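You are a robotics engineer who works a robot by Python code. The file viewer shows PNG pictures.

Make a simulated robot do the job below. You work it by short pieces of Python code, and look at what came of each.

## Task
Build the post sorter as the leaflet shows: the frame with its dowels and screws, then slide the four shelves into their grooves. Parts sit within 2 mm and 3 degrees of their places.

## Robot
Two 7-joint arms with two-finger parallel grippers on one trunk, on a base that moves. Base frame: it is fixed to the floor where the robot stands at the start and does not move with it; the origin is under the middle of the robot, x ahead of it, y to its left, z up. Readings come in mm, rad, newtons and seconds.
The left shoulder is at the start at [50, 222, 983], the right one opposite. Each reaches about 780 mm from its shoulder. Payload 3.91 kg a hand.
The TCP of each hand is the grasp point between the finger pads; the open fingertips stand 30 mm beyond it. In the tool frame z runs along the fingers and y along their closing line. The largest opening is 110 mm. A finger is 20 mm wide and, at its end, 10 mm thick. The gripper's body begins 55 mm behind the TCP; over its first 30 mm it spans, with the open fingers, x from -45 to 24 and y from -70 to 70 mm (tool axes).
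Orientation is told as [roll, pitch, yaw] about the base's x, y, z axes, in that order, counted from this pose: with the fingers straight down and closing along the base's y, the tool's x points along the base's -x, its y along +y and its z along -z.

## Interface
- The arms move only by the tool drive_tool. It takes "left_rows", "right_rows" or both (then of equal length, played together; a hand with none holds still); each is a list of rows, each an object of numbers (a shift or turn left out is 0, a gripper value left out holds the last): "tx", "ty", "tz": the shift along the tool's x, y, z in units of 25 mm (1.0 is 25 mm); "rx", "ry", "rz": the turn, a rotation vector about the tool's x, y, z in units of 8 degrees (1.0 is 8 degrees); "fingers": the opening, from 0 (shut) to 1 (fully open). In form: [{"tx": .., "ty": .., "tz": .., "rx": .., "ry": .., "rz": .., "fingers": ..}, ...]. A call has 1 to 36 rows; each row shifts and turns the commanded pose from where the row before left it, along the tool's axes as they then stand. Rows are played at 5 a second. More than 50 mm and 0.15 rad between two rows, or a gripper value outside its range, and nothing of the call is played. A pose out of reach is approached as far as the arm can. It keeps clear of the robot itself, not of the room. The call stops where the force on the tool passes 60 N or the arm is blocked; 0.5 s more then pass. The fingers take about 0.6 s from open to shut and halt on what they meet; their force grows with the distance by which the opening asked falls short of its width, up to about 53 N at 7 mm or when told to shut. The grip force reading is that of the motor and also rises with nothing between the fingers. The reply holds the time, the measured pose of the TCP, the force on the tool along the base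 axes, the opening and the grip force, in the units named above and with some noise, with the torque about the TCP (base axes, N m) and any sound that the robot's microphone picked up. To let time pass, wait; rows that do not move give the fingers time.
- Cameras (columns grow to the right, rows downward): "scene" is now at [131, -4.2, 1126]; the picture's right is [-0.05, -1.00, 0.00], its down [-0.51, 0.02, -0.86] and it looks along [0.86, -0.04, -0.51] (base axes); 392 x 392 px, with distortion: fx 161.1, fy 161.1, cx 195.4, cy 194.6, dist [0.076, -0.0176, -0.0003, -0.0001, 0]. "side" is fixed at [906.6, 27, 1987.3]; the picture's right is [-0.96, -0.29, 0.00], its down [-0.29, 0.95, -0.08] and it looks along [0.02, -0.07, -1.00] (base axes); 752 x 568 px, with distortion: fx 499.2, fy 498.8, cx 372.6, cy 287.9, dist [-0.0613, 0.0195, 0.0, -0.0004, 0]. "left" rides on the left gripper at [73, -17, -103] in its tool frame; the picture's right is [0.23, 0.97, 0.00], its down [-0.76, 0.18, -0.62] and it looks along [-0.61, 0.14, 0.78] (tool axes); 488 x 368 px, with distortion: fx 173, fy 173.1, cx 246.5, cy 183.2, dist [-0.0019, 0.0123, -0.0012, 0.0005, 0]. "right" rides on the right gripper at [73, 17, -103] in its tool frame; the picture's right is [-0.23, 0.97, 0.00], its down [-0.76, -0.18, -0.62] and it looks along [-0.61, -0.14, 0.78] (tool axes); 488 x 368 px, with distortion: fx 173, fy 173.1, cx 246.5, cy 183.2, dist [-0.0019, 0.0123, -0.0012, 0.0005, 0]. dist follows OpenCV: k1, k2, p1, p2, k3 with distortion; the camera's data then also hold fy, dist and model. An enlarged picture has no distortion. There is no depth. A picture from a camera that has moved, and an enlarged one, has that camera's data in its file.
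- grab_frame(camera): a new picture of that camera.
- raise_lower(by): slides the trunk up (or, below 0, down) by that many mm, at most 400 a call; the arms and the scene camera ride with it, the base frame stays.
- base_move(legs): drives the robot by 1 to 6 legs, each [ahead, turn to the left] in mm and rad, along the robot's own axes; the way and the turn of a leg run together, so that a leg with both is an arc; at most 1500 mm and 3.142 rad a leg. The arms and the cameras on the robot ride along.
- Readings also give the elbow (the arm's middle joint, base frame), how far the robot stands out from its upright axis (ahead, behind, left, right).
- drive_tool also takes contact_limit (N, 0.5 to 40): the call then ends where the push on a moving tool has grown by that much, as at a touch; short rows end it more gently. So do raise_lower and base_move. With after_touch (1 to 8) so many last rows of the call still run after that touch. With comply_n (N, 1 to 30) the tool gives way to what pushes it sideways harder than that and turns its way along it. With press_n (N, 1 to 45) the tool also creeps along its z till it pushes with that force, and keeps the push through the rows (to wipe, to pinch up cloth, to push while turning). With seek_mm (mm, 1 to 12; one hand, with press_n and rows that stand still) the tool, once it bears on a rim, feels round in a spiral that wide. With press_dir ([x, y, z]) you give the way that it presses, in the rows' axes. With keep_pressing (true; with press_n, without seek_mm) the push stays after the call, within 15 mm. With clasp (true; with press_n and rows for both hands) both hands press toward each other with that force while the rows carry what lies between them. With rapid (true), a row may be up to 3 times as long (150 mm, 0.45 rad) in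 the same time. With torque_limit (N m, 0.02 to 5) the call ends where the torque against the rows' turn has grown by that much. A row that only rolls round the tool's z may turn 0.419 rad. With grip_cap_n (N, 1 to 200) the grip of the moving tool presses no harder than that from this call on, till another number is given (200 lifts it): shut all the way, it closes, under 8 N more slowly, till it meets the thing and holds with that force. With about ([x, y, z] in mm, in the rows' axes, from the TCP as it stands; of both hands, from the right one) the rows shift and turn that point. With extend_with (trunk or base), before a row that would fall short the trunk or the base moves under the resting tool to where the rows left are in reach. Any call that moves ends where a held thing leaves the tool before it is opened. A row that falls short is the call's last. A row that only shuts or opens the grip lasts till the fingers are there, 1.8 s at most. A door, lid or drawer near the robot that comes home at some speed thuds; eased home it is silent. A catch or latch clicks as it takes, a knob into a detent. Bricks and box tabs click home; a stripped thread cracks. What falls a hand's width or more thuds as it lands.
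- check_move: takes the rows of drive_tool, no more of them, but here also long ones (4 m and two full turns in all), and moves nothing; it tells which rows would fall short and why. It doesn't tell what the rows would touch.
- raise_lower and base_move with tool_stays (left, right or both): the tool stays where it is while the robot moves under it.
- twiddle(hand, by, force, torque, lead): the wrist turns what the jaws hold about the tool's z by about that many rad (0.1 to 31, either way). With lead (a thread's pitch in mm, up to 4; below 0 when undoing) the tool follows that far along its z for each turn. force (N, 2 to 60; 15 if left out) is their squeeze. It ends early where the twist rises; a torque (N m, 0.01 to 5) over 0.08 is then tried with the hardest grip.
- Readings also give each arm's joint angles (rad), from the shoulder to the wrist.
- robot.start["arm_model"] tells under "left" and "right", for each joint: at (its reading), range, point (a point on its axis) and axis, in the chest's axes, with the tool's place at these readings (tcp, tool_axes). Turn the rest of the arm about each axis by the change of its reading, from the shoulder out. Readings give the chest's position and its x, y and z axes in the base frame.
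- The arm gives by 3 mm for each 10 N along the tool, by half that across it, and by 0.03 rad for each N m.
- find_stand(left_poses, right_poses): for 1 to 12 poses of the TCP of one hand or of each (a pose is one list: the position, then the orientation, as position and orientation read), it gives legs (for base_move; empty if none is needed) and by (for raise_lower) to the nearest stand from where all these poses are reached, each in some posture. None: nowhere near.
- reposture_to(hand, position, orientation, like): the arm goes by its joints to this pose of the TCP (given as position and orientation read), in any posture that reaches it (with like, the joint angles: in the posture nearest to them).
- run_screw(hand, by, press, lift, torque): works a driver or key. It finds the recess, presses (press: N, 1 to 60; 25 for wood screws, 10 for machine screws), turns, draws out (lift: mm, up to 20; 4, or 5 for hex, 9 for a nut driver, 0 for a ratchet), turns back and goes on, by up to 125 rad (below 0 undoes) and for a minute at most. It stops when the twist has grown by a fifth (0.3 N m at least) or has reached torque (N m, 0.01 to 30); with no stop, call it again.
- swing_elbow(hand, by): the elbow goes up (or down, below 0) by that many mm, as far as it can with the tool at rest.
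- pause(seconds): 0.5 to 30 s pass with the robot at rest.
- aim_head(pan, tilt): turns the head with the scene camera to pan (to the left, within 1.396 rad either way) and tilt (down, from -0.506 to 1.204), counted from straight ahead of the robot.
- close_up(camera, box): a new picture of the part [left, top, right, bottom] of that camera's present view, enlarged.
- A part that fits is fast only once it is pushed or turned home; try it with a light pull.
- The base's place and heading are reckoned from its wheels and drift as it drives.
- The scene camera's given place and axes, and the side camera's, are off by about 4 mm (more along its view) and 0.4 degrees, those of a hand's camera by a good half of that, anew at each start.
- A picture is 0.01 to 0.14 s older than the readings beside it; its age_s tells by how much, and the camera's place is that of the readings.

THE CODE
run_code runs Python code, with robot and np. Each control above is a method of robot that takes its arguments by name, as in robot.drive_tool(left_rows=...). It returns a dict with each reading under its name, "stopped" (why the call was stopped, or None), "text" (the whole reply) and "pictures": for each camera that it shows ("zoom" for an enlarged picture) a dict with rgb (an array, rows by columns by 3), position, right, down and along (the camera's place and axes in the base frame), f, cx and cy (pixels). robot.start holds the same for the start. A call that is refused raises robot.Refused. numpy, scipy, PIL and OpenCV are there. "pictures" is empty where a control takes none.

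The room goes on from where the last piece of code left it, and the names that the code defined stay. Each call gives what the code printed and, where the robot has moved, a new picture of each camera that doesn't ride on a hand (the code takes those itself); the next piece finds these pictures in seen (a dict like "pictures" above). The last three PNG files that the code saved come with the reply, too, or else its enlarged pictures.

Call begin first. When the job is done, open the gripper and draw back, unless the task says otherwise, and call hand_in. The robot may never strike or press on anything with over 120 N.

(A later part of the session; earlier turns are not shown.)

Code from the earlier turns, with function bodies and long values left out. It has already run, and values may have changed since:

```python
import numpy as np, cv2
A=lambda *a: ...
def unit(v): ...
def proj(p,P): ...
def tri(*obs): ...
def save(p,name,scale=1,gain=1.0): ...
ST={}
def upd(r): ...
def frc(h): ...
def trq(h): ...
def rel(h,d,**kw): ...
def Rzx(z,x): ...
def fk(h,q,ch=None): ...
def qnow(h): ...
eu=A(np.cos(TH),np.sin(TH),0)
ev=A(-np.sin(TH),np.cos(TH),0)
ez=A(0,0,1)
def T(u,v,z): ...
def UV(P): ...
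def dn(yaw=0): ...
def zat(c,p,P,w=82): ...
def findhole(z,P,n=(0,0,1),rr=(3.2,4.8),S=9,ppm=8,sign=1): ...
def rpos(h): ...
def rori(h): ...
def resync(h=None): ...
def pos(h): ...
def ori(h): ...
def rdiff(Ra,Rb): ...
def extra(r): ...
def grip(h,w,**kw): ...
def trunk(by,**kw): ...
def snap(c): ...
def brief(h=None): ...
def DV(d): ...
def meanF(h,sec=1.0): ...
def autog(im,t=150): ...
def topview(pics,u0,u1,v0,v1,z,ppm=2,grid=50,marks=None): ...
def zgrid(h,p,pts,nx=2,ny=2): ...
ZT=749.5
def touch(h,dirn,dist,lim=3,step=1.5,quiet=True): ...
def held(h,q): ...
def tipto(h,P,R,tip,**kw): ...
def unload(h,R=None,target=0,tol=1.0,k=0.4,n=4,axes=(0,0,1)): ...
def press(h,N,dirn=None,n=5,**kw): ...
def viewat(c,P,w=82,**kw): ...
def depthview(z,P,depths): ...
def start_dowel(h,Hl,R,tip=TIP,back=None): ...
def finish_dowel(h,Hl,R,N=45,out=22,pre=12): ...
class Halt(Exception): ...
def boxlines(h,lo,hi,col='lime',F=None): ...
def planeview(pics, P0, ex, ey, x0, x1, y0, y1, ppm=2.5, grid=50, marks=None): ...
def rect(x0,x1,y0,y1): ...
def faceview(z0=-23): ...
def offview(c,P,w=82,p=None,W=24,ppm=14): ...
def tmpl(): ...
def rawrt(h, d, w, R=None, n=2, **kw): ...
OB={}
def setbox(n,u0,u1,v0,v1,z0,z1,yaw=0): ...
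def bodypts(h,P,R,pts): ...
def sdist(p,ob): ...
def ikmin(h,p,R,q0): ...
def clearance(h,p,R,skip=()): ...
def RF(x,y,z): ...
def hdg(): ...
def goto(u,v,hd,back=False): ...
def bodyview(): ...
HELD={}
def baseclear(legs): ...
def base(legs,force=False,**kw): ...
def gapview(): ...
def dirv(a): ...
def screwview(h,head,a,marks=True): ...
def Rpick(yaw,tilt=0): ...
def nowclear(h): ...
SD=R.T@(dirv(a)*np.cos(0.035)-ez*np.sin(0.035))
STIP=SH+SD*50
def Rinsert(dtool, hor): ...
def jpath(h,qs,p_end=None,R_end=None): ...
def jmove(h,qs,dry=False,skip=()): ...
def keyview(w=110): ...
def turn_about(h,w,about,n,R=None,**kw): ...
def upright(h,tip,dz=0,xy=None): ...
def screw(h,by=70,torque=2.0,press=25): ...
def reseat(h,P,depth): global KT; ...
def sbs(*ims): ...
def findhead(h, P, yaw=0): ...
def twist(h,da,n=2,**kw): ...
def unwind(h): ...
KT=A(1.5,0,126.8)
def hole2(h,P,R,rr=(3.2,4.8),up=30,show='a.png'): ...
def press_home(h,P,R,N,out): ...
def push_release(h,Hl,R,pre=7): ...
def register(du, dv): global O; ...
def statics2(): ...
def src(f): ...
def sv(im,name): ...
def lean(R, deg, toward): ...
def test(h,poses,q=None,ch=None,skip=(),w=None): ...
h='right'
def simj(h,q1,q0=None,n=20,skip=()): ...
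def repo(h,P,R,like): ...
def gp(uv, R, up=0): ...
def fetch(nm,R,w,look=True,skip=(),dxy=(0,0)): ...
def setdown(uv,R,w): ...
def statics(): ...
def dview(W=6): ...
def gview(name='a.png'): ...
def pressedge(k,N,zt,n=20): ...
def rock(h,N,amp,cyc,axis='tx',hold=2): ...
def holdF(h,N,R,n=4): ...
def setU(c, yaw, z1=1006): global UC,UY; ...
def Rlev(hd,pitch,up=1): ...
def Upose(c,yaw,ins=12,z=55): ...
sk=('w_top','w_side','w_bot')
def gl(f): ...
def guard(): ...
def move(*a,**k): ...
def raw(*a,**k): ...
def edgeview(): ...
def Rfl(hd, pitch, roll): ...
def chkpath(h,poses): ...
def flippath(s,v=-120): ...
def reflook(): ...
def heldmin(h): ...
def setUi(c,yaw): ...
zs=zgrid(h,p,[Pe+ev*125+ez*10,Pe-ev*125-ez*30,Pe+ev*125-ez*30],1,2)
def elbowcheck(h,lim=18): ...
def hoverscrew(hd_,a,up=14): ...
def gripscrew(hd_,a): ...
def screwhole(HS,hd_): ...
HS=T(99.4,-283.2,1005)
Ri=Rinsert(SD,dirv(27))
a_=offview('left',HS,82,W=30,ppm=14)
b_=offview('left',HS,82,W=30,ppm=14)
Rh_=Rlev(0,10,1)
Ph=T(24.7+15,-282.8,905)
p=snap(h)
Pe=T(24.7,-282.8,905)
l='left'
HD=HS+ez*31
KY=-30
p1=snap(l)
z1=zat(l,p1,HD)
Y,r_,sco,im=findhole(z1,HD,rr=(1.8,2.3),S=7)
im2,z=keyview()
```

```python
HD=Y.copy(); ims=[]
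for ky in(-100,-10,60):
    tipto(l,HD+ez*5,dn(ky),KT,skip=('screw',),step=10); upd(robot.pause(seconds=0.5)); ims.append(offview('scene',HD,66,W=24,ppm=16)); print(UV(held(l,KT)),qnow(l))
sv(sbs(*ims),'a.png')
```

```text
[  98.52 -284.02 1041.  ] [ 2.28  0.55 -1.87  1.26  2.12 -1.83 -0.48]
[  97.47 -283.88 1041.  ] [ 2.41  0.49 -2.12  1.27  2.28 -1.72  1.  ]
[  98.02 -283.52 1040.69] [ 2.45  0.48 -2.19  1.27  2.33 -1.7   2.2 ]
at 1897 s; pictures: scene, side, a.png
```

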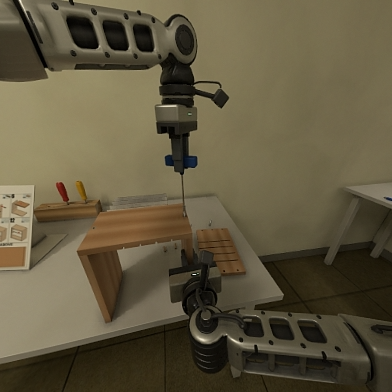

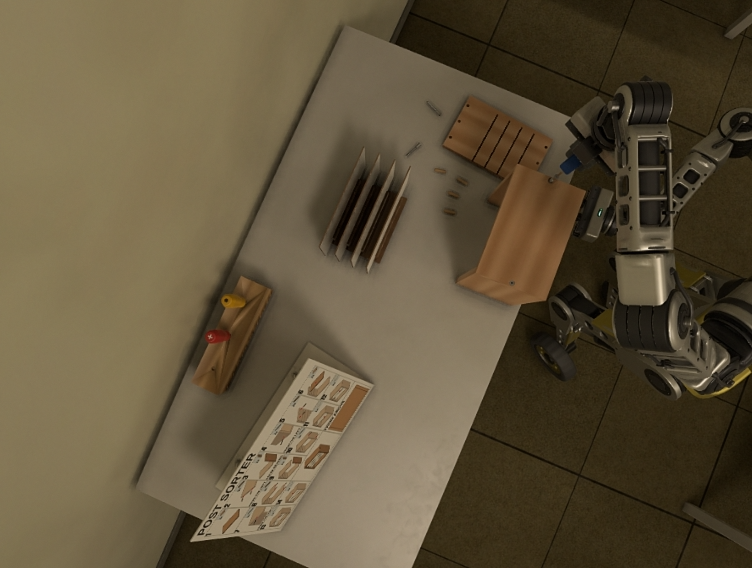

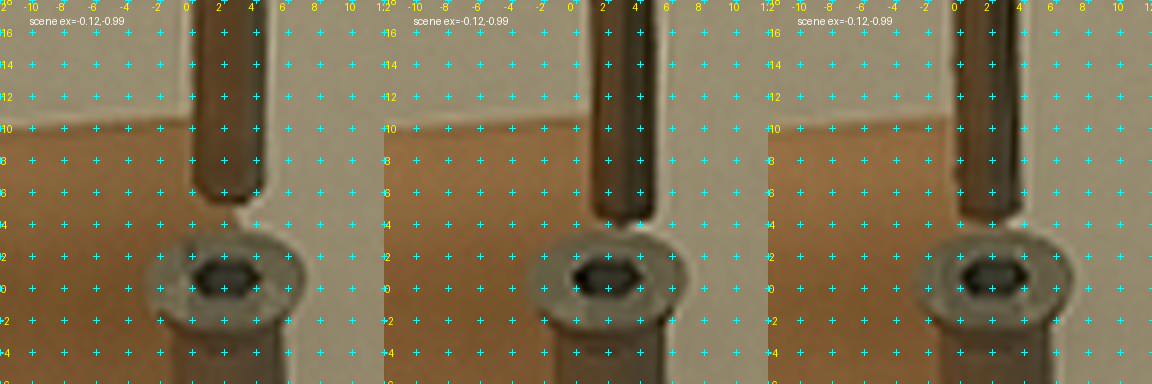

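```python
import time
tipto(l,HD+ez*5,dn(-10),KT,skip=('screw',),step=10)
t0=time.time(); r=screw(l); print(time.time()-t0); brief()
sv(offview('scene',HS+ez*18,66,W=30,ppm=14),'a.png')
```

```text
turned 11.345 in 54 s; stop: None [] [] tip [ 101.7 -283.4 1038.7] z [-0.01  0.01 -1.  ] T [-0.05 -0.05  0.  ]
167.727041721344
left uvz [ 101.6 -283.4 1165.5] z-> [-0.009, 0.006, -1.0] F [ 0.3  0.3 -0.5] T [-0.04 -0.06  0.  ] w 21.5 g 48.9 q [ 2.03  0.56 -1.45  1.26  1.86 -2.03 -2.32]
right uvz [  44.8 -283.9  904.1] z-> [0.985, 0.001, -0.173] F [ 0.6 -0.9 -0.9] T [-0.04 -0.49 -0.02] w 14.8 g 52.6 q [ 1.15  0.04 -1.78  1.77 -0.31 -1.24 -1.5 ]
at 1953 s; pictures: scene, side, a.png
```

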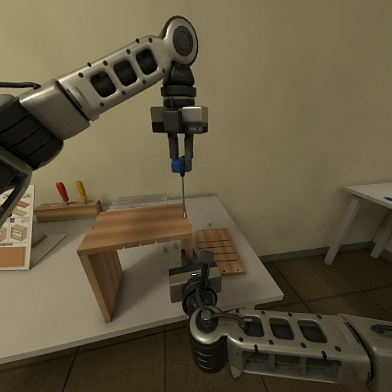

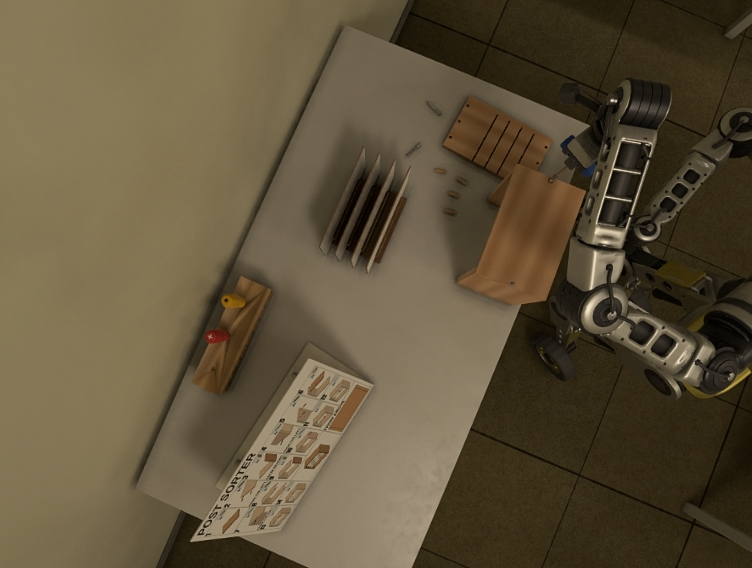

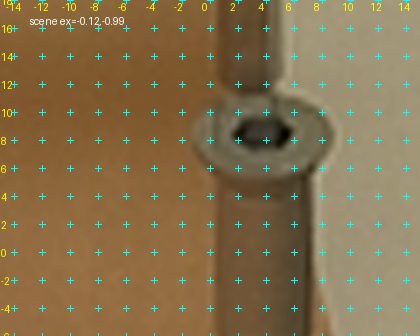

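```python
def headnow(P,ky):
    # P: expected head centre. Look from 28 mm aside with the left camera and from the scene camera; triangulate
    R_=dn(ky); tp=held(l,KT); tipto(l,A(tp[0],tp[1],max(tp[2],P[2]+9)),Rzx(-ez,ori(l)[:,0]),KT,skip=('screw',))
    tipto(l,P+ez*10+R_[:,1]*28,R_,KT,skip=('screw',)); upd(robot.pause(seconds=0.5))
    p1=snap(l); z1=zat(l,p1,P); Y,r_,sco,im=findhole(z1,P,rr=(1.8,2.3),S=7); o1=(z1,proj(z1,Y)); print('head',UV(Y).round(1),round(r_,2),round(sco,2))
    return Y,o1,autog(im),sco
HD=HS+ez*26.3
upright(l,KT,5); upd(robot.swing_elbow(hand=l,by=45)); resync(l); print(qnow(l))
Y,o1,im,sco=headnow(HD,-190)
Ya,oa,ima,_=headnow(HD,-100); Yb,ob_,imb,_=headnow(HD,-10)
X,e=tri(o1,oa,ob_); print(UV(X),e); sv(sbs(im,ima,imb),'a.png')
```

```text
[ 2.3   0.55 -1.9   1.27  2.13 -1.82 -2.41]
head [  99.6 -284.2 1031.3] 2.0 0.94
head [  99.2 -284.5 1031.3] 2.02 0.96
head [ 100.2 -283.9 1031.3] 2.0 0.97
[  99.72 -284.06 1032.49] [0.32, 0.39, 0.36]
at 1964 s; pictures: scene, side, a.png
```

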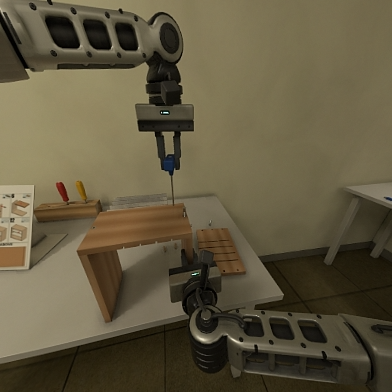

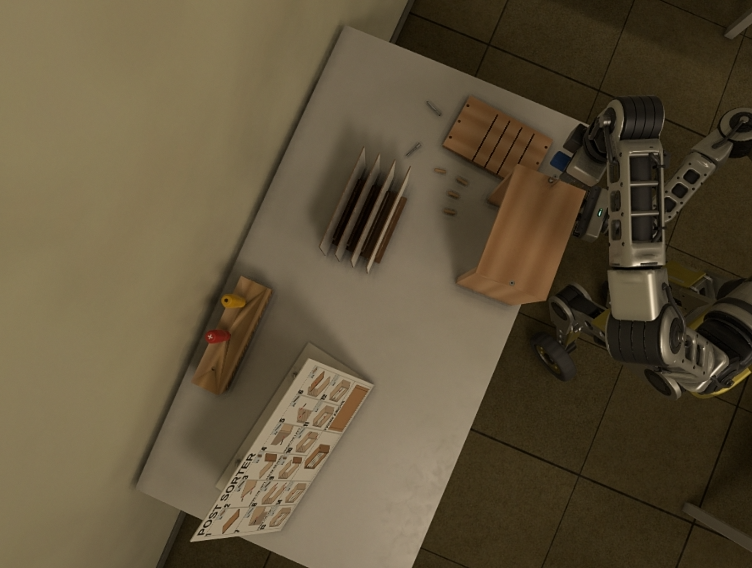

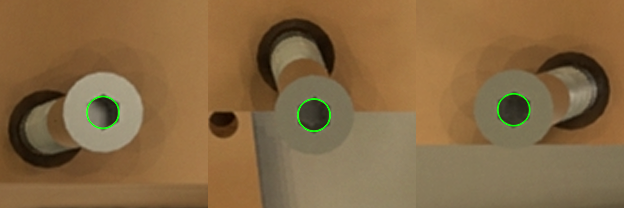

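```python
AX=T(99.7,-284.05,0); HZ=1032.0
def headz(ky):
    # height of the head from one side view, given the screw's axis
    global HZ
    Y,o,im,sco=headnow(AX+ez*HZ,ky); c=np.array(o[0]['position']); d=unit(Y-c)
    t=((AX-c)[:2]@d[:2])/(d[:2]@d[:2]); Q=c+t*d; print('  z %.1f off %.1f'%(Q[2],np.linalg.norm((Q-AX)[:2])))
    if sco>0.7: HZ=0.5*(Q[2]+HZ)
    return im,Q
def sround(ky=-10,torque=2.0,by=70):
    global HZ
    tipto(l,AX+ez*(HZ+5),dn(ky),KT,skip=('screw',),step=10); upd(robot.pause(seconds=0.5))
    r=screw(l,by=by,torque=torque); HZ-=min(r.get('turned',0)*3/6.283*0.9,HZ-1004.5)
    upright(l,KT,4)
    if qnow(l)[5]<-1.9: upd(robot.swing_elbow(hand=l,by=40)); resync(l)
    a=offview('scene',AX+ez*HZ,66,W=24,ppm=14)
    im,Q=headz(-100); print('HZ',round(HZ,1),'right T',trq(h),ST[h+'_grip_width']); return r,sbs(a,im)
ims=[]
for i in range(2):
    r,im=sround(); ims.append(im)
    if r['stopped']: break
sv(sbs(*ims),'a.png')
```

```text
turned 16.092 in 53 s; stop: None [] [] tip [ 100.2 -283.7 1031.3] z [-0.01  0.01 -1.  ] T [ 0.01 -0.03  0.01]
head [  99.6 -284.3 1025.1] 1.99 0.95
  z 1026.1 off 0.0
HZ 1025.6 right T [-0.07 -0.2  -0.06] 14.8
turned 11.868 in 48 s; stop: None [] [] tip [  99.8 -284.7 1026. ] z [-0.01  0.   -1.  ] T [ 0.03 -0.03  0.01]
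head [  99.6 -284.1 1020.5] 1.99 0.96
  z 1020.8 off 0.0
HZ 1020.6 right T [-0.07 -0.23 -0.04] 14.8
at 2081 s; pictures: scene, side, a.png
```

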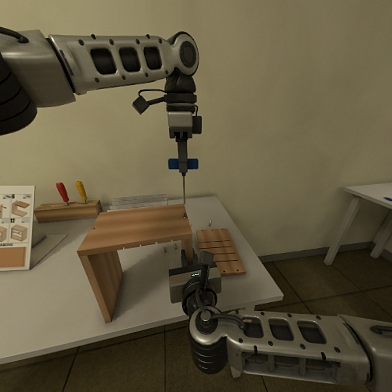

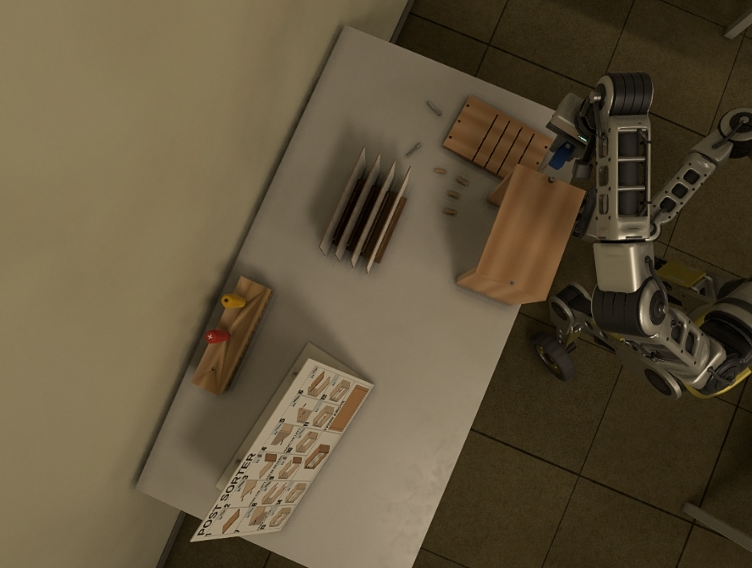

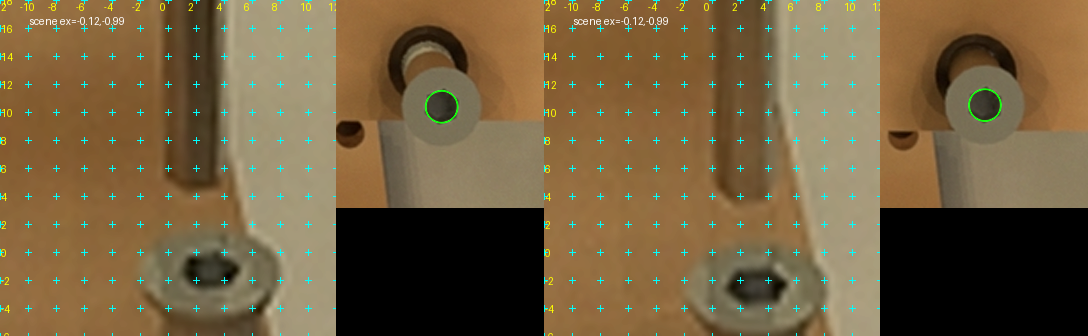

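```python
def keylen(P):
    global KT
    R_=Rzx(-ez,ori(l)[:,0]); z0=held(l,KT)[2]; tipto(l,A(P[0],P[1],z0),R_,KT,skip=('screw',)); tipto(l,P+ez*14,R_,KT,skip=('screw',))
    ok=touch(l,-ez,20,lim=3); L_=np.mean([upd(robot.pause(seconds=0.5)) and rpos(l)[2] for i in range(2)])-P[2]; print('key length',ok,round(L_,1))
    if ok: KT=A(KT[0],KT[1],L_); HELD[l]=[KT]
    tipto(l,A(P[0],P[1],z0),R_,KT,skip=('screw',)); return L_
PK=T(125,-278,1004.5)
L_=keylen(PK)
if L_>131: reseat(l,PK,L_-126.5); tipto(l,PK+ez*(HZ+10-1004.5),dn(-100),KT,skip=('screw',))
ims=[]
for i in range(2):
    r,im=sround(); ims.append(im)
    if r['stopped']: break
sv(sbs(*ims),'a.png')
```

```text
key length True 130.1
turned 16.179 in 57 s; stop: None [] [] tip [  99.2 -283.1 1015.7] z [-0.01  0.01 -1.  ] T [ 0.   -0.02  0.  ]
head [ 100.1 -283.8 1013.7] 1.99 0.96
  z 1012.4 off 0.3
HZ 1013.1 right T [-0.06 -0.02 -0.25] 14.8
turned 11.083 in 52 s; stop: None [] [] tip [  98.8 -284.2 1011. ] z [-0.01  0.01 -1.  ] T [-0.04  0.   -0.02]
head [ 101.  -285.  1008.3] 1.98 0.96
  z 1010.0 off 1.6
HZ 1009.1 right T [-0.01 -0.03 -0.22] 14.8
at 2215 s; pictures: scene, side, a.png
```

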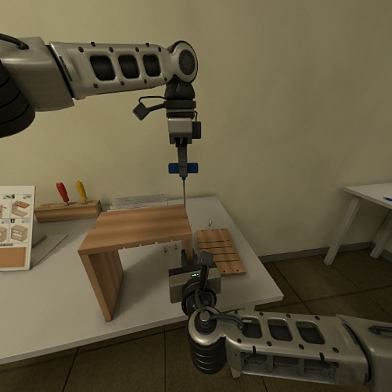

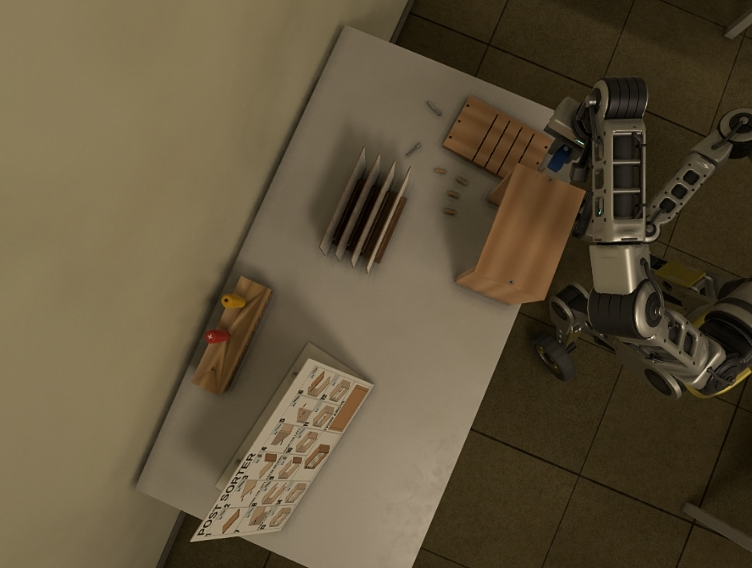

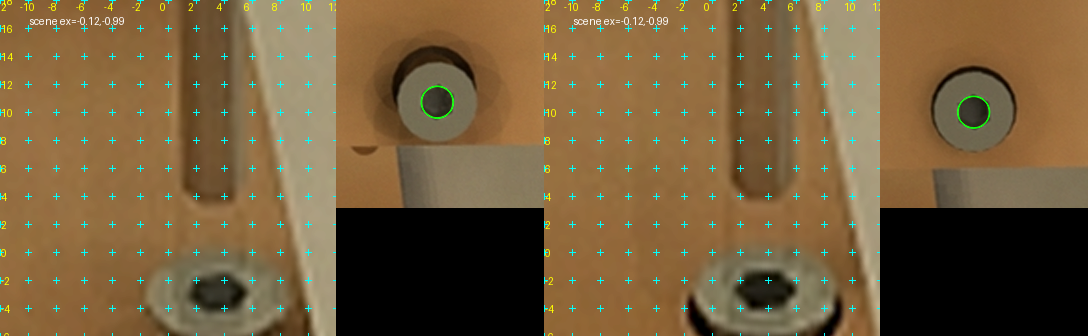

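```python
HZ=1007.3
Y,o1,im,_=headnow(AX+ez*HZ,-100); Yb,o2,imb,_=headnow(AX+ez*HZ,20); X,e=tri(o1,o2); print(UV(X),e)
AX=A(X[0],X[1],0); L_=keylen(PK)
if L_>131: reseat(l,PK,L_-126.5)
tipto(l,AX+ez*(HZ+5),dn(-10),KT,skip=('screw',),step=10); upd(robot.pause(seconds=0.5)); a_=offview('scene',AX+ez*HZ,66,W=24,ppm=14)
r=screw(l,torque=2.5); brief(); print(r['text'].split('\n')[-4:])
sv(sbs(a_,offview('scene',AX+ez*1004.5,66,W=24,ppm=14)),'a.png')
```

```text
head [ 100.5 -285.  1007.3] 1.98 0.96
head [  99.9 -285.4 1007.3] 1.99 0.97
[ 100.38 -285.39 1005.9 ] [0.03, 0.03]
key length True 128.7
turned 2.793 in 16 s; stop: the grip bears no more twist [] [] tip [  99.5 -287.2 1002.8] z [-0.   -0.01 -1.  ] T [ 0.13 -0.01  0.01]
left uvz [  98.6 -285.8 1131.5] z-> [-0.004, -0.007, -1.0] F [-0.6  0.7  1.9] T [0.13 0.   0.01] w 21.3 g 49.4 q [ 1.96  0.62 -1.46  1.38  1.84 -1.96 -2.15]
right uvz [  45.5 -285.5  904.8] z-> [0.985, -0.019, -0.169] F [ 1.5 -0.9 -0.1] T [ 0.08 -0.65 -0.4 ] w 14.8 g 53.4 q [ 1.15  0.03 -1.78  1.76 -0.33 -1.25 -1.5 ]
['head pan, tilt: [0.351, 0.452]', 'stops so far: 4', 'turned: 2.793', 'stopped: the grip bears no more twist']
at 2245 s; pictures: scene, side, a.png
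```

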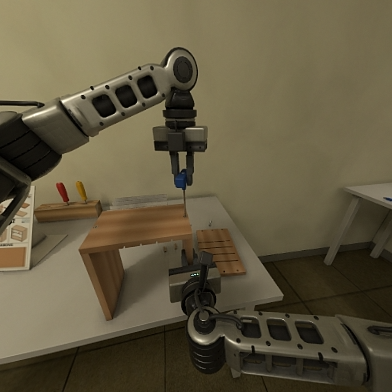

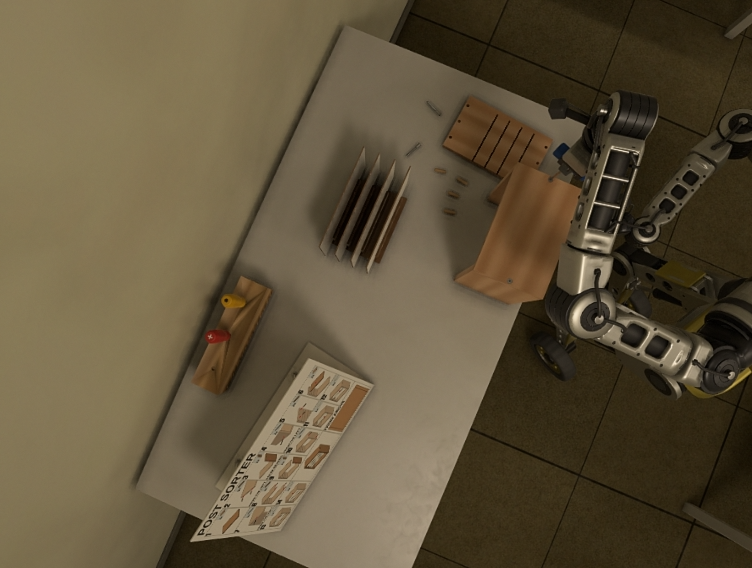

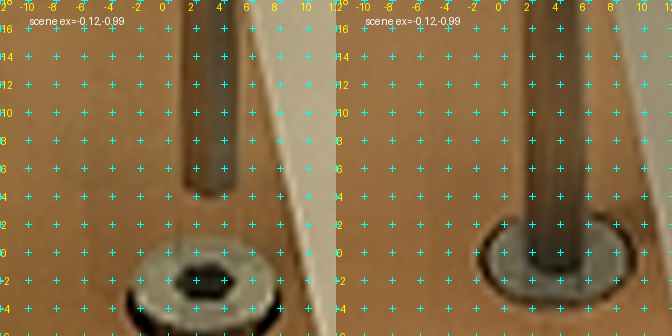

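```python
def snug():
    raw(l,-ez*3,2); print(meanF(l,0.5)); y0=rori(l).copy()
    for i in range(11):
        if qnow(l)[6]<-2.9: print('wrist end'); break
        r=twist(l,0.06); print(i,'ang %.3f'%(-rdiff(y0,rori(l))[2]),'Tz',trq(l)[2],'w',ST['left_grip_width'],'F',DV(frc(l)).round(1),'right Tz',trq('right')[2],extra(r))
        if ST['left_grip_width']>23.5 or abs(trq(l)[2])>2: break
    unwind(l); unload(l,k=0.3,axes=(1,1,1))
    raw(l,ez*8,8,contact_limit=12); raw(l,ez*20,2); brief()
snug()
Y,o1,im,_=headnow(AX+ez*1004.5,-100); sv(sbs(im,offview('scene',AX+ez*1004.5,66,W=30,ppm=16)),'a.png')
```

```text
[-0.05  0.78  6.87]
0 ang 0.058 Tz 0.08 w 21.3 F [-0.8  0.4  8.3] right Tz -0.37 []
1 ang 0.081 Tz 1.1 w 21.3 F [-1.   0.7  8.4] right Tz -0.71 []
2 ang 0.122 Tz 1.72 w 21.4 F [-2.3  0.   7.7] right Tz -1.17 []
3 ang 0.177 Tz 1.82 w 21.4 F [-2.2 -0.4  5.9] right Tz -1.3 []
4 ang 0.238 Tz 1.77 w 21.4 F [-1.9 -1.   6.5] right Tz -1.31 []
5 ang 0.294 Tz 1.92 w 22.6 F [ 0.1 -0.4  6.2] right Tz -1.43 []
6 ang 0.356 Tz 1.9 w 22.8 F [-0.1 -1.   5.3] right Tz -1.45 []
7 ang 0.413 Tz 1.95 w 23.8 F [-0.5 -1.9  4.6] right Tz -1.64 []
unwound 3 [-0.04 -0.19  0.04] 21.2
left uvz [ 102.5 -284.2 1158.2] z-> [-0.003, -0.01, -1.0] F [-0.1 -0.  -2.2] T [ 0.02  0.01 -0.03] w 21.1 g 49.3 q [ 2.12  0.59 -1.63  1.3   1.96 -1.91 -2.5 ]
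right uvz [  45.2 -283.9  904.3] z-> [0.985, -0.018, -0.169] F [-0.2 -2.9  0. ] T [-0.02 -0.02 -0.17] w 14.8 g 53.1 q [ 1.14  0.03 -1.79  1.75 -0.33 -1.25 -1.49]
head [ 100.8 -286.  1004.5] 2.0 0.96
at 2268 s; pictures: scene, side, a.png
```

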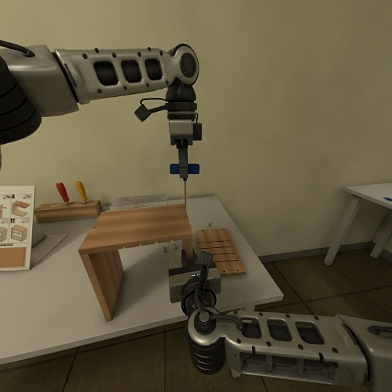

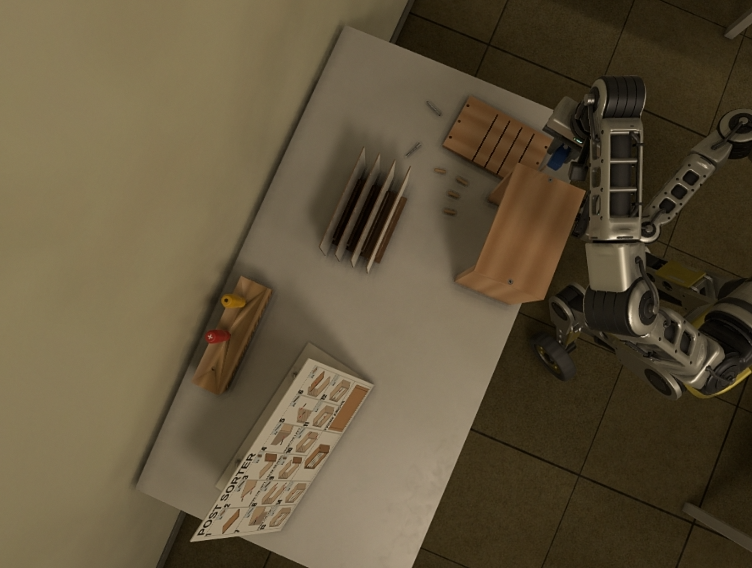

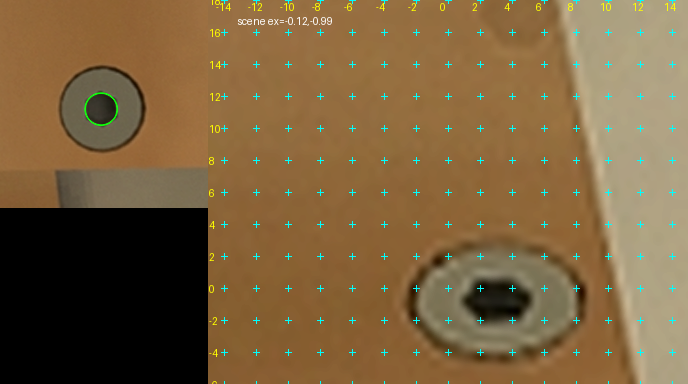

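```python
del OB['screw']
move(l,T(60,-200,1165),dn(-50)); move(l,RF(340,250,1165),dn(hdg()+10)); brief(l)
grip(h,44); resync(h); move(h,pos(h)-ori(h)[:,2]*80,skip=sk,step=20); move(h,T(-60,-400,1000),Rlev(-10,10,1)); brief(h)
setUi((103,-173),88.5)
base([[-170,0]]); goto(-554,160,0)
upd(robot.aim_head(pan=-0.3,tilt=0.55)); sc=snap('scene'); save(sc,'a.png',2); brief()
sv(topview([sc]+zgrid('scene',sc,[T(0,-320,1005),T(220,-320,1005),T(0,0,1005),T(220,0,1005)],1,1),0,220,-320,0,1004.5,3,20),'b.png')
```

```text
left uvz [  13.5 -167.2 1165.3] z-> [0.003, -0.001, -1.0] F [-0.5  0.5 -1.4] T [0.01 0.   0.  ] w 21.1 g 49.7 q [ 2.66  0.92 -2.07  1.86  2.27 -1.8   1.03]
right uvz [ -59.1 -399.7 1000.3] z-> [0.97, -0.163, -0.179] F [ 0.7 -0.3 -0.6] T [-0.01  0.02  0.01] w 43.8 g 0.0 q [ 1.27  0.45 -1.65  2.38 -0.16 -1.55 -1.62]
stand uv [-572.  155. 1109.] heading 3.4
left uvz [-242.9  421.4 1165.5] z-> [0.004, 0.001, -1.0] F [ 0.8  0.6 -1.7] T [-0.02 -0.   -0.03] w 20.9 g 48.8 q [ 2.66  0.92 -2.07  1.87  2.27 -1.8   1.03]
right uvz [-168.4  189.8  997.9] z-> [0.89, 0.419, -0.18] F [0.3 0.1 0.4] T [-0.    0.02  0.01] w 43.8 g 0.0 q [ 1.26  0.45 -1.66  2.37 -0.17 -1.55 -1.62]
at 2290 s; pictures: scene, side, a.png, b.png
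```

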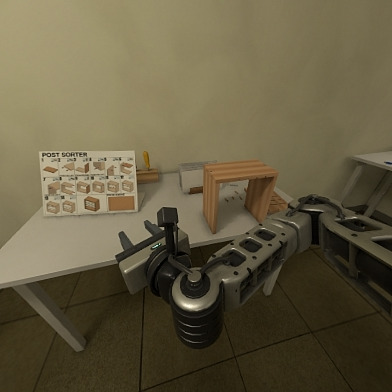

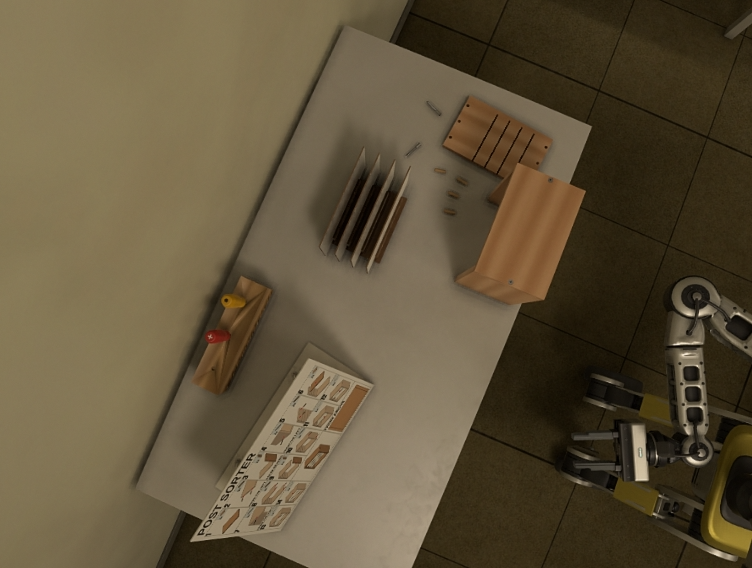

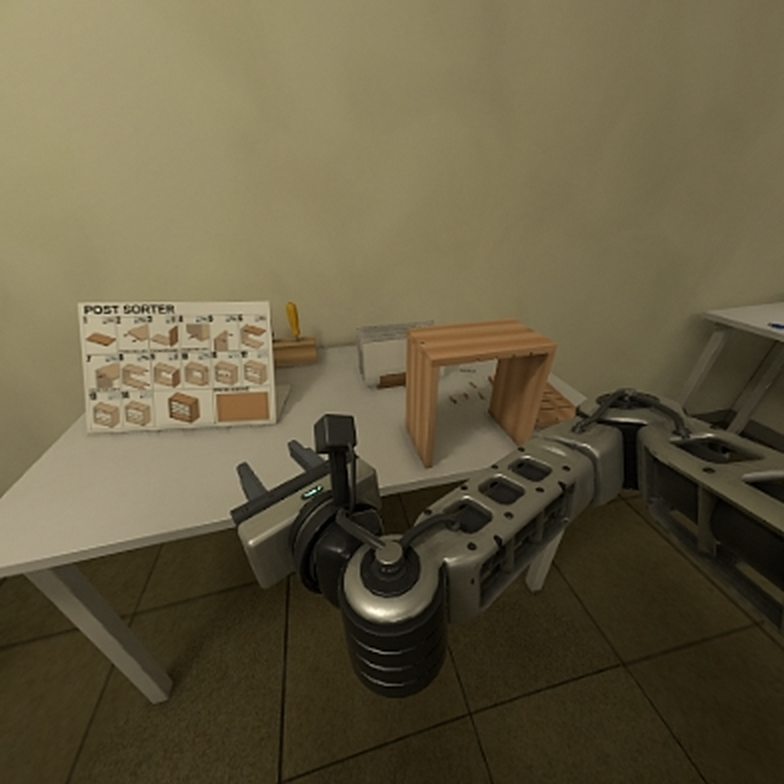

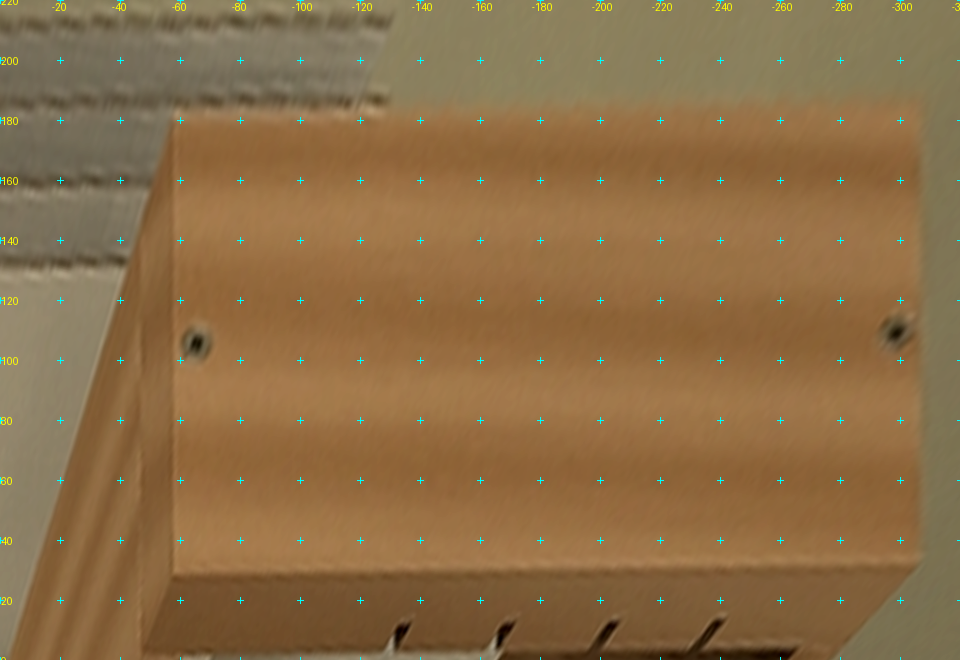

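```python
trunk(-45); setUi((95,-173),90)
move(h,T(-100,-100,1000),Rfl(5,15,150)); move(h,T(-80,-170,1030),Rfl(0,25,60)); move(h,T(-60,-170,1060),Rfl(0,30,-20)); print(qnow(h))
move(h,T(-40,-170,1070),Rfl(0,30,-80)); upd(robot.pause(seconds=0.5)); print(qnow(h))
p=snap(h); zs=zgrid(h,p,[T(10,-300,1005),T(180,-300,1005),T(10,-40,1005),T(180,-40,1005)],2,2)
sv(topview([p]+zs,0,200,-320,-20,1004.5,4,20),'b.png')
move(h,T(-50,-170,1000),Rfl(0,5,-90)); print(qnow(h))
```

```text
Traceback (most recent call last):
  File "code225", line 2, in <module>
    move(h,T(-100,-100,1000),Rfl(5,15,150)); move(h,T(-80,-170,1030),Rfl(0,25,60)); move(h,T(-60,-170,1060),Rfl(0,30,-20)); print(qnow(h))
    ~~~~^^^^^^^^^^^^^^^^^^^^^^^^^^^^^^^^^^^
  File "code184", line 13, in move
    def move(*a,**k): guard(); return _mv(*a,**k)
                                      ~~~^^^^^^^^
  File "code64", line 50, in move
    return _move(h,p,R,**kw)
  File "code47", line 11, in move
    if 'every row is in reach' not in t: raise Halt(h+' '+str(UV(p).round())+' '+t)
                                         ^^^^^^^^^^^^^^^^^^^^^^^^^^^^^^^^^^^^^^^^^^
Halt: right [-100. -100. 1000.] right hand would fall short: row 4, 5, 6 (row 4: joint 4 at its end (1 is at the shoulder); short by 38.0 mm and 0.087 rad; another posture of the arm reaches the last pose; with extend_with the robot looks for a place from which the rows are in reach)
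at 2291 s; pictures: scene, side
```

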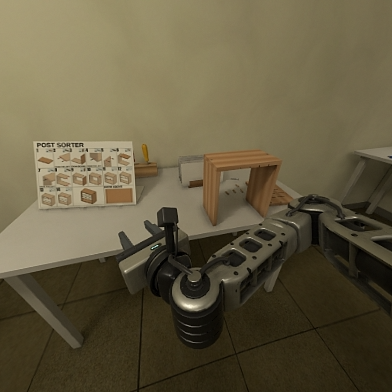

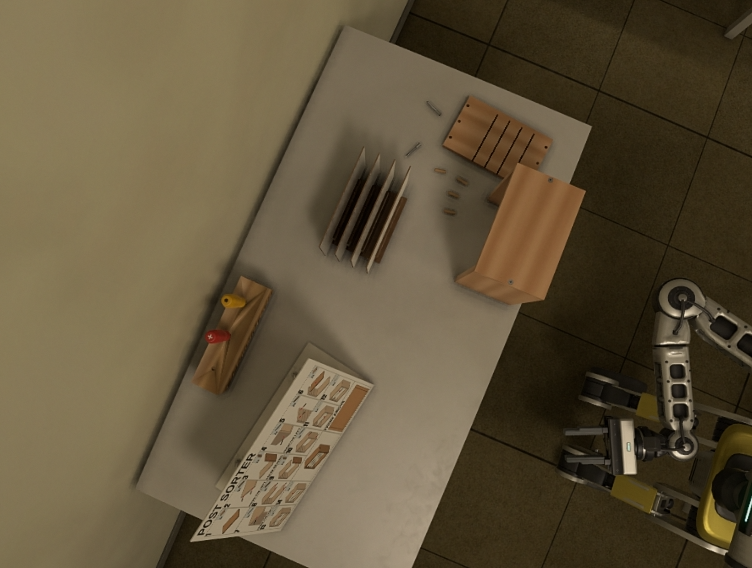

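```python
move(h,T(-60,130,1010),Rfl(15,20,170)); move(h,T(-40,-60,1070),Rfl(5,30,100)); move(h,T(-40,-170,1080),Rfl(0,30,10)); print(qnow(h))
move(h,T(-20,-170,1075),Rfl(0,30,-80)); upd(robot.pause(seconds=0.5)); print(qnow(h))
p=snap(h); zs=zgrid(h,p,[T(10,-300,1005),T(180,-300,1005),T(10,-40,1005),T(180,-40,1005)],2,2)
sv(topview([p]+zs,0,200,-320,-20,1004.5,4,20),'b.png')
move(h,T(-50,-170,1000),Rfl(0,5,-90)); print(qnow(h))
```

```text
[ 0.9   1.08 -0.32  2.04  0.87 -1.43  0.43]
[ 0.83  0.71 -0.05  1.97  0.63 -1.64  1.71]
[ 0.18  0.49  0.24  2.22  0.38 -0.96  1.75]
at 2303 s; pictures: scene, side, b.png
```

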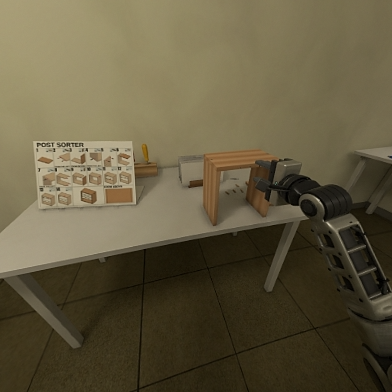

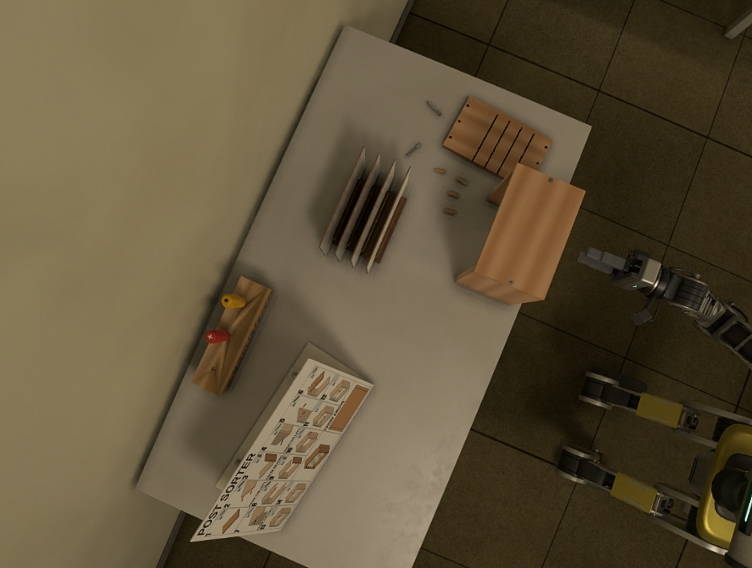

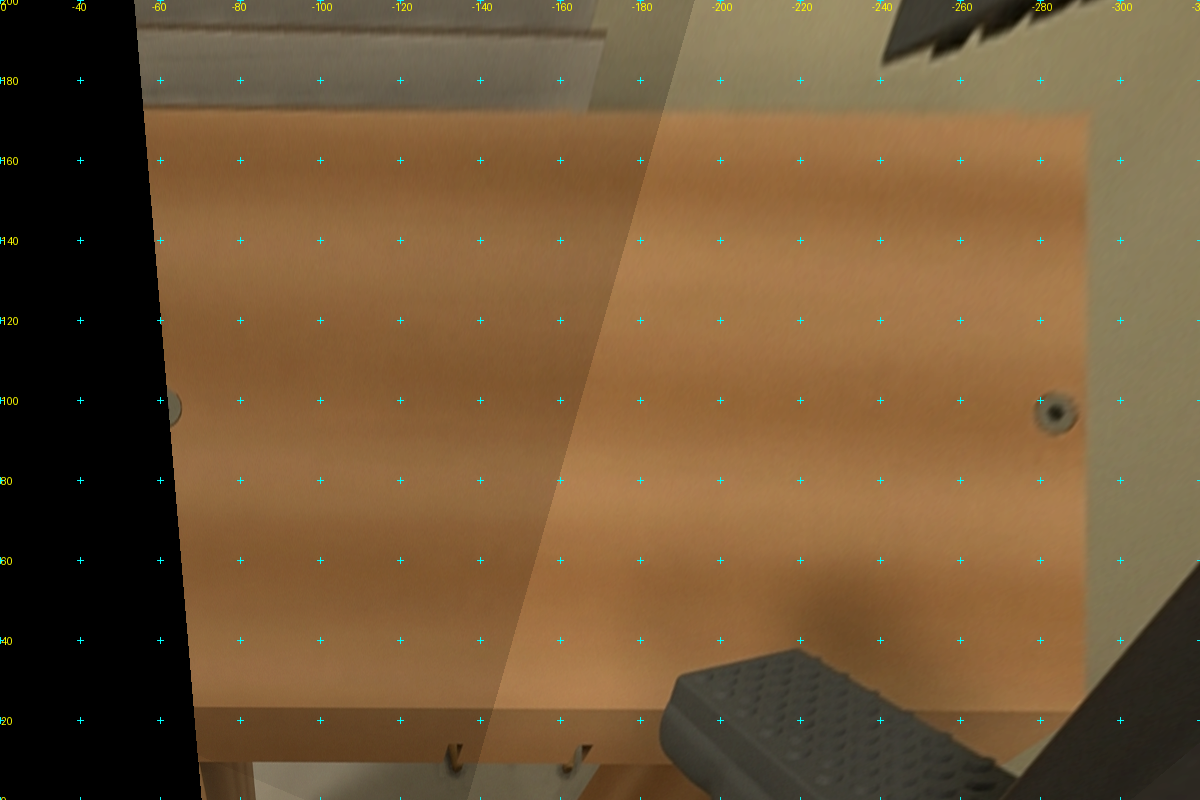

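```python
register(-5,-5); setUi((102.5,-166.7),89.7)
Ri=Rfl(-0.3,0,-90); Pe=T(*UC,997.3)-dirv(-0.3)*75
move(h,Pe-dirv(-0.3)*60,Ri,skip=sk,fingers=40/110); move(h,Pe+dirv(-0.3)*13.5,Ri,contact_limit=2.5,step=6,skip=sk); upd(robot.pause(seconds=0.5)); print(UV(rpos(h)),meanF(h,0.5))
grip(h,0,grip_cap_n=15); print(meanF(h,0.5),ST[h+'_grip_width']); grip(h,0,grip_cap_n=200); print(meanF(h,0.5),DV(trq(h)))
HELD[h]=[(x,y,z) for x in(-120,0,120) for y in(7.5,-120,-247.5) for z in(-13,137) if not (x==0 and y<0)]
for k in sk: del OB[k]
rel(h,ez*40,step=5); print(meanF(h,0.5),DV(trq(h)))
vv=-60
back=[(T(20,-140,1050),Rfl(0,10,-90)),(T(0,vv,1065),Rfl(0,50,-90)),(T(0,vv,1065),Rfl(0,50,0)),(T(0,vv,1065),Rfl(0,50,90)),(T(-20,0,900),Rfl(0,10,90)),(T(-35,10,790),Rfl(0,0,90))]
test(h,back); chkpath(h,back)
```

```text
[  38.5  -165.11  998.  ] [ 0.05 -0.    0.5 ]
[-0.1  -0.06  0.12] 15.0
[-0.06 -0.3  -0.11] [0.01 0.01 0.06]
[  0.37   0.01 -11.16] [ 0.01  0.76 -0.02]
[  20. -140. 1050.] q [ 0.57  0.44  0.06  2.02  0.31 -1.19  1.75] err 0.0 marg 0.49 sw 345 elb [-334. -181.  851.] {}
[   0.  -60. 1065.] q [ 1.7   0.88 -1.26  1.75  1.18 -1.52  2.44] err 0.0 marg 0.48 sw 407 elb [-290. -267. 1099.] {}
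[   0.  -60. 1065.] q [ 1.89  0.9  -1.52  1.75  1.27 -1.4   0.91] err 0.0 marg 0.57 sw 407 elb [-302. -272. 1131.] {}
[   0.  -60. 1065.] q [ 1.9   0.9  -1.52  1.75  1.27 -1.4  -0.66] err 0.0 marg 0.61 sw 407 elb [-302. -272. 1131.] {}
[-20.  -0. 900.] q [ 0.78  0.83 -1.14  2.08 -0.31 -1.2  -0.16] err 0.0 marg 0.43 sw 330 elb [-335. -259.  919.] {}
[-35.  10. 790.] q [ 0.4   0.65 -1.05  1.79 -0.99 -1.    0.15] err 0.0 marg 0.73 sw 398 elb [-390. -221.  842.] {}
14 every row is in reach
at 2315 s; pictures: scene, side
```

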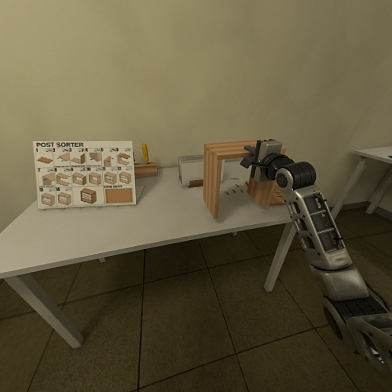

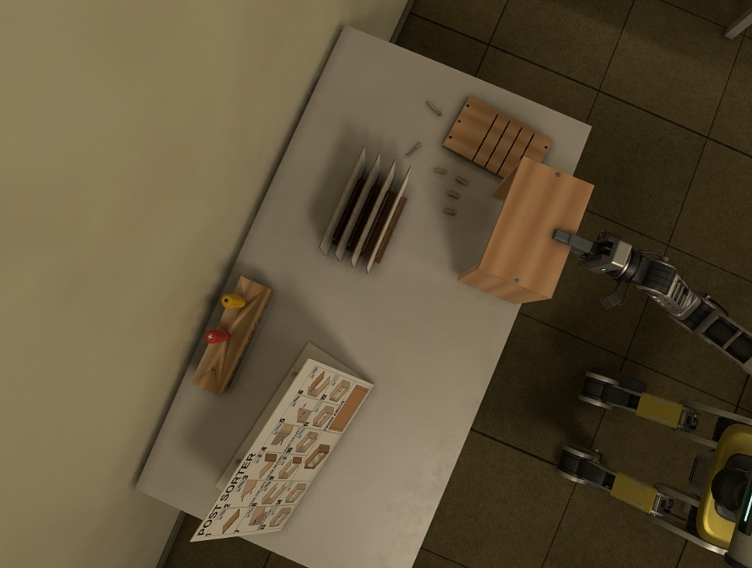

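```python
def heldarm(h,lo,hi):
    P_,Q_,pts=fk(h,qnow(h)); ob=(pos(h)+ori(h)@((A(*lo)+A(*hi))/2),ori(h),(A(*hi)-A(*lo))/2)
    return int(min(sdist(c,ob)-r for c,r,nm in bodypts(h,pos(h),ori(h),pts) if nm in('upper','fore')))
UB=((-120,-248,-13),(120,8,137))
move(h,*back[0],step=10,astep=0.05); upd(robot.swing_elbow(hand=h,by=70)); resync(h); print(qnow(h),heldarm(h,*UB))
for P_,R_ in [(T(10,-100,1060),Rfl(0,30,-90)),back[1],(T(0,vv,1065),Rfl(0,50,-45))]:
    move(h,P_,R_,step=12,astep=0.05); print(qnow(h),heldarm(h,*UB),heldmin(h).round(),(ori(h).T@trq(h)).round(2))
    if heldarm(h,*UB)<30: raise Halt('U near arm')
move(h,*back[3],astep=0.06); print(qnow(h),(ori(h).T@trq(h)).round(2))
move(h,*back[4],step=12,astep=0.05); move(h,T(-45,10,790),Rfl(0,0,90),step=12,astep=0.05); upd(robot.pause(seconds=0.5)); brief(h)
sc=snap('scene'); zs=zgrid('scene',sc,[T(-80,-160,750),T(-80,180,750),T(120,-160,750),T(120,180,750)],1,1)
sv(topview([sc]+zs,-80,130,-180,200,ZT,3,20),'b.png'); p=snap(h); save(p,'a.png',2)
sv(planeview([p],T(0,10,ZT),-ev,ez,-140,140,-50,60,ppm=3.5,grid=10),'c.png')
```

```text
[ 0.57  0.49  0.03  2.02  0.32 -1.17  1.8 ] 129
[ 0.87  0.45 -0.12  1.95  0.37 -1.7   1.85] 107 28.0 [ 0.26 -0.03  0.05]
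[ 1.15  0.45 -0.36  1.74  0.56 -2.    2.03] 15 51.0 [-0.28  0.04  0.02]
Traceback (most recent call last):
  File "code228", line 8, in <module>
    if heldarm(h,*UB)<30: raise Halt('U near arm')
                          ^^^^^^^^^^^^^^^^^^^^^^^^
Halt: U near arm
at 2322 s; pictures: scene, side
```

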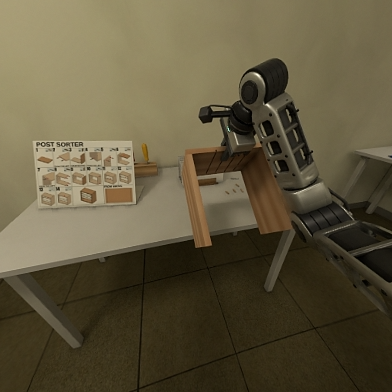

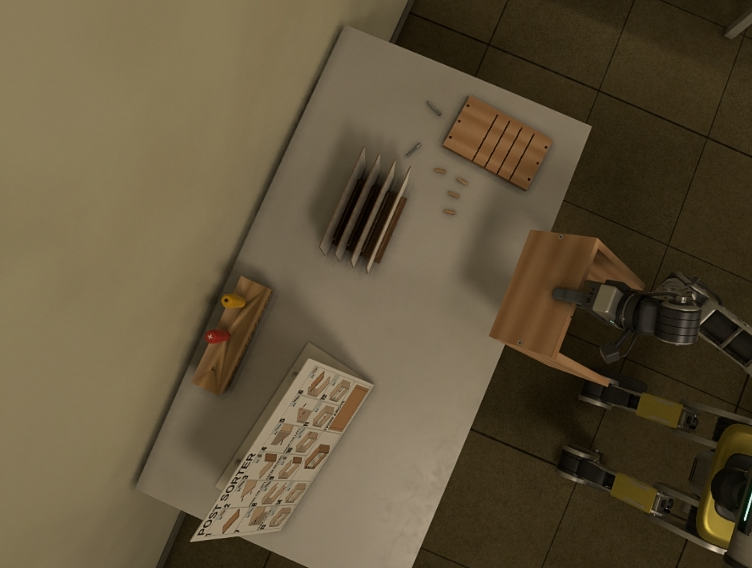

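```python
for i in range(2):
    r=upd(robot.swing_elbow(hand=h,by=70)); resync(h); print(qnow(h),heldarm(h,*UB),UV(ST['right_elbow']),extra(r),r['stopped'])
    if heldarm(h,*UB)>70: break
brief(h)
```

```text
[ 1.38  0.75 -0.81  1.75  0.96 -1.74  2.31] 96 [-270.95 -235.84 1039.8 ] [] None
right uvz [  -1.7  -58.2 1064.2] z-> [0.645, -0.002, -0.764] F [  0.6  -0.  -12.1] T [ 0.02 -0.22 -0.01] w 14.9 g 53.2 q [ 1.38  0.75 -0.81  1.75  0.96 -1.74  2.31]
at 2324 s; pictures: scene, side
```

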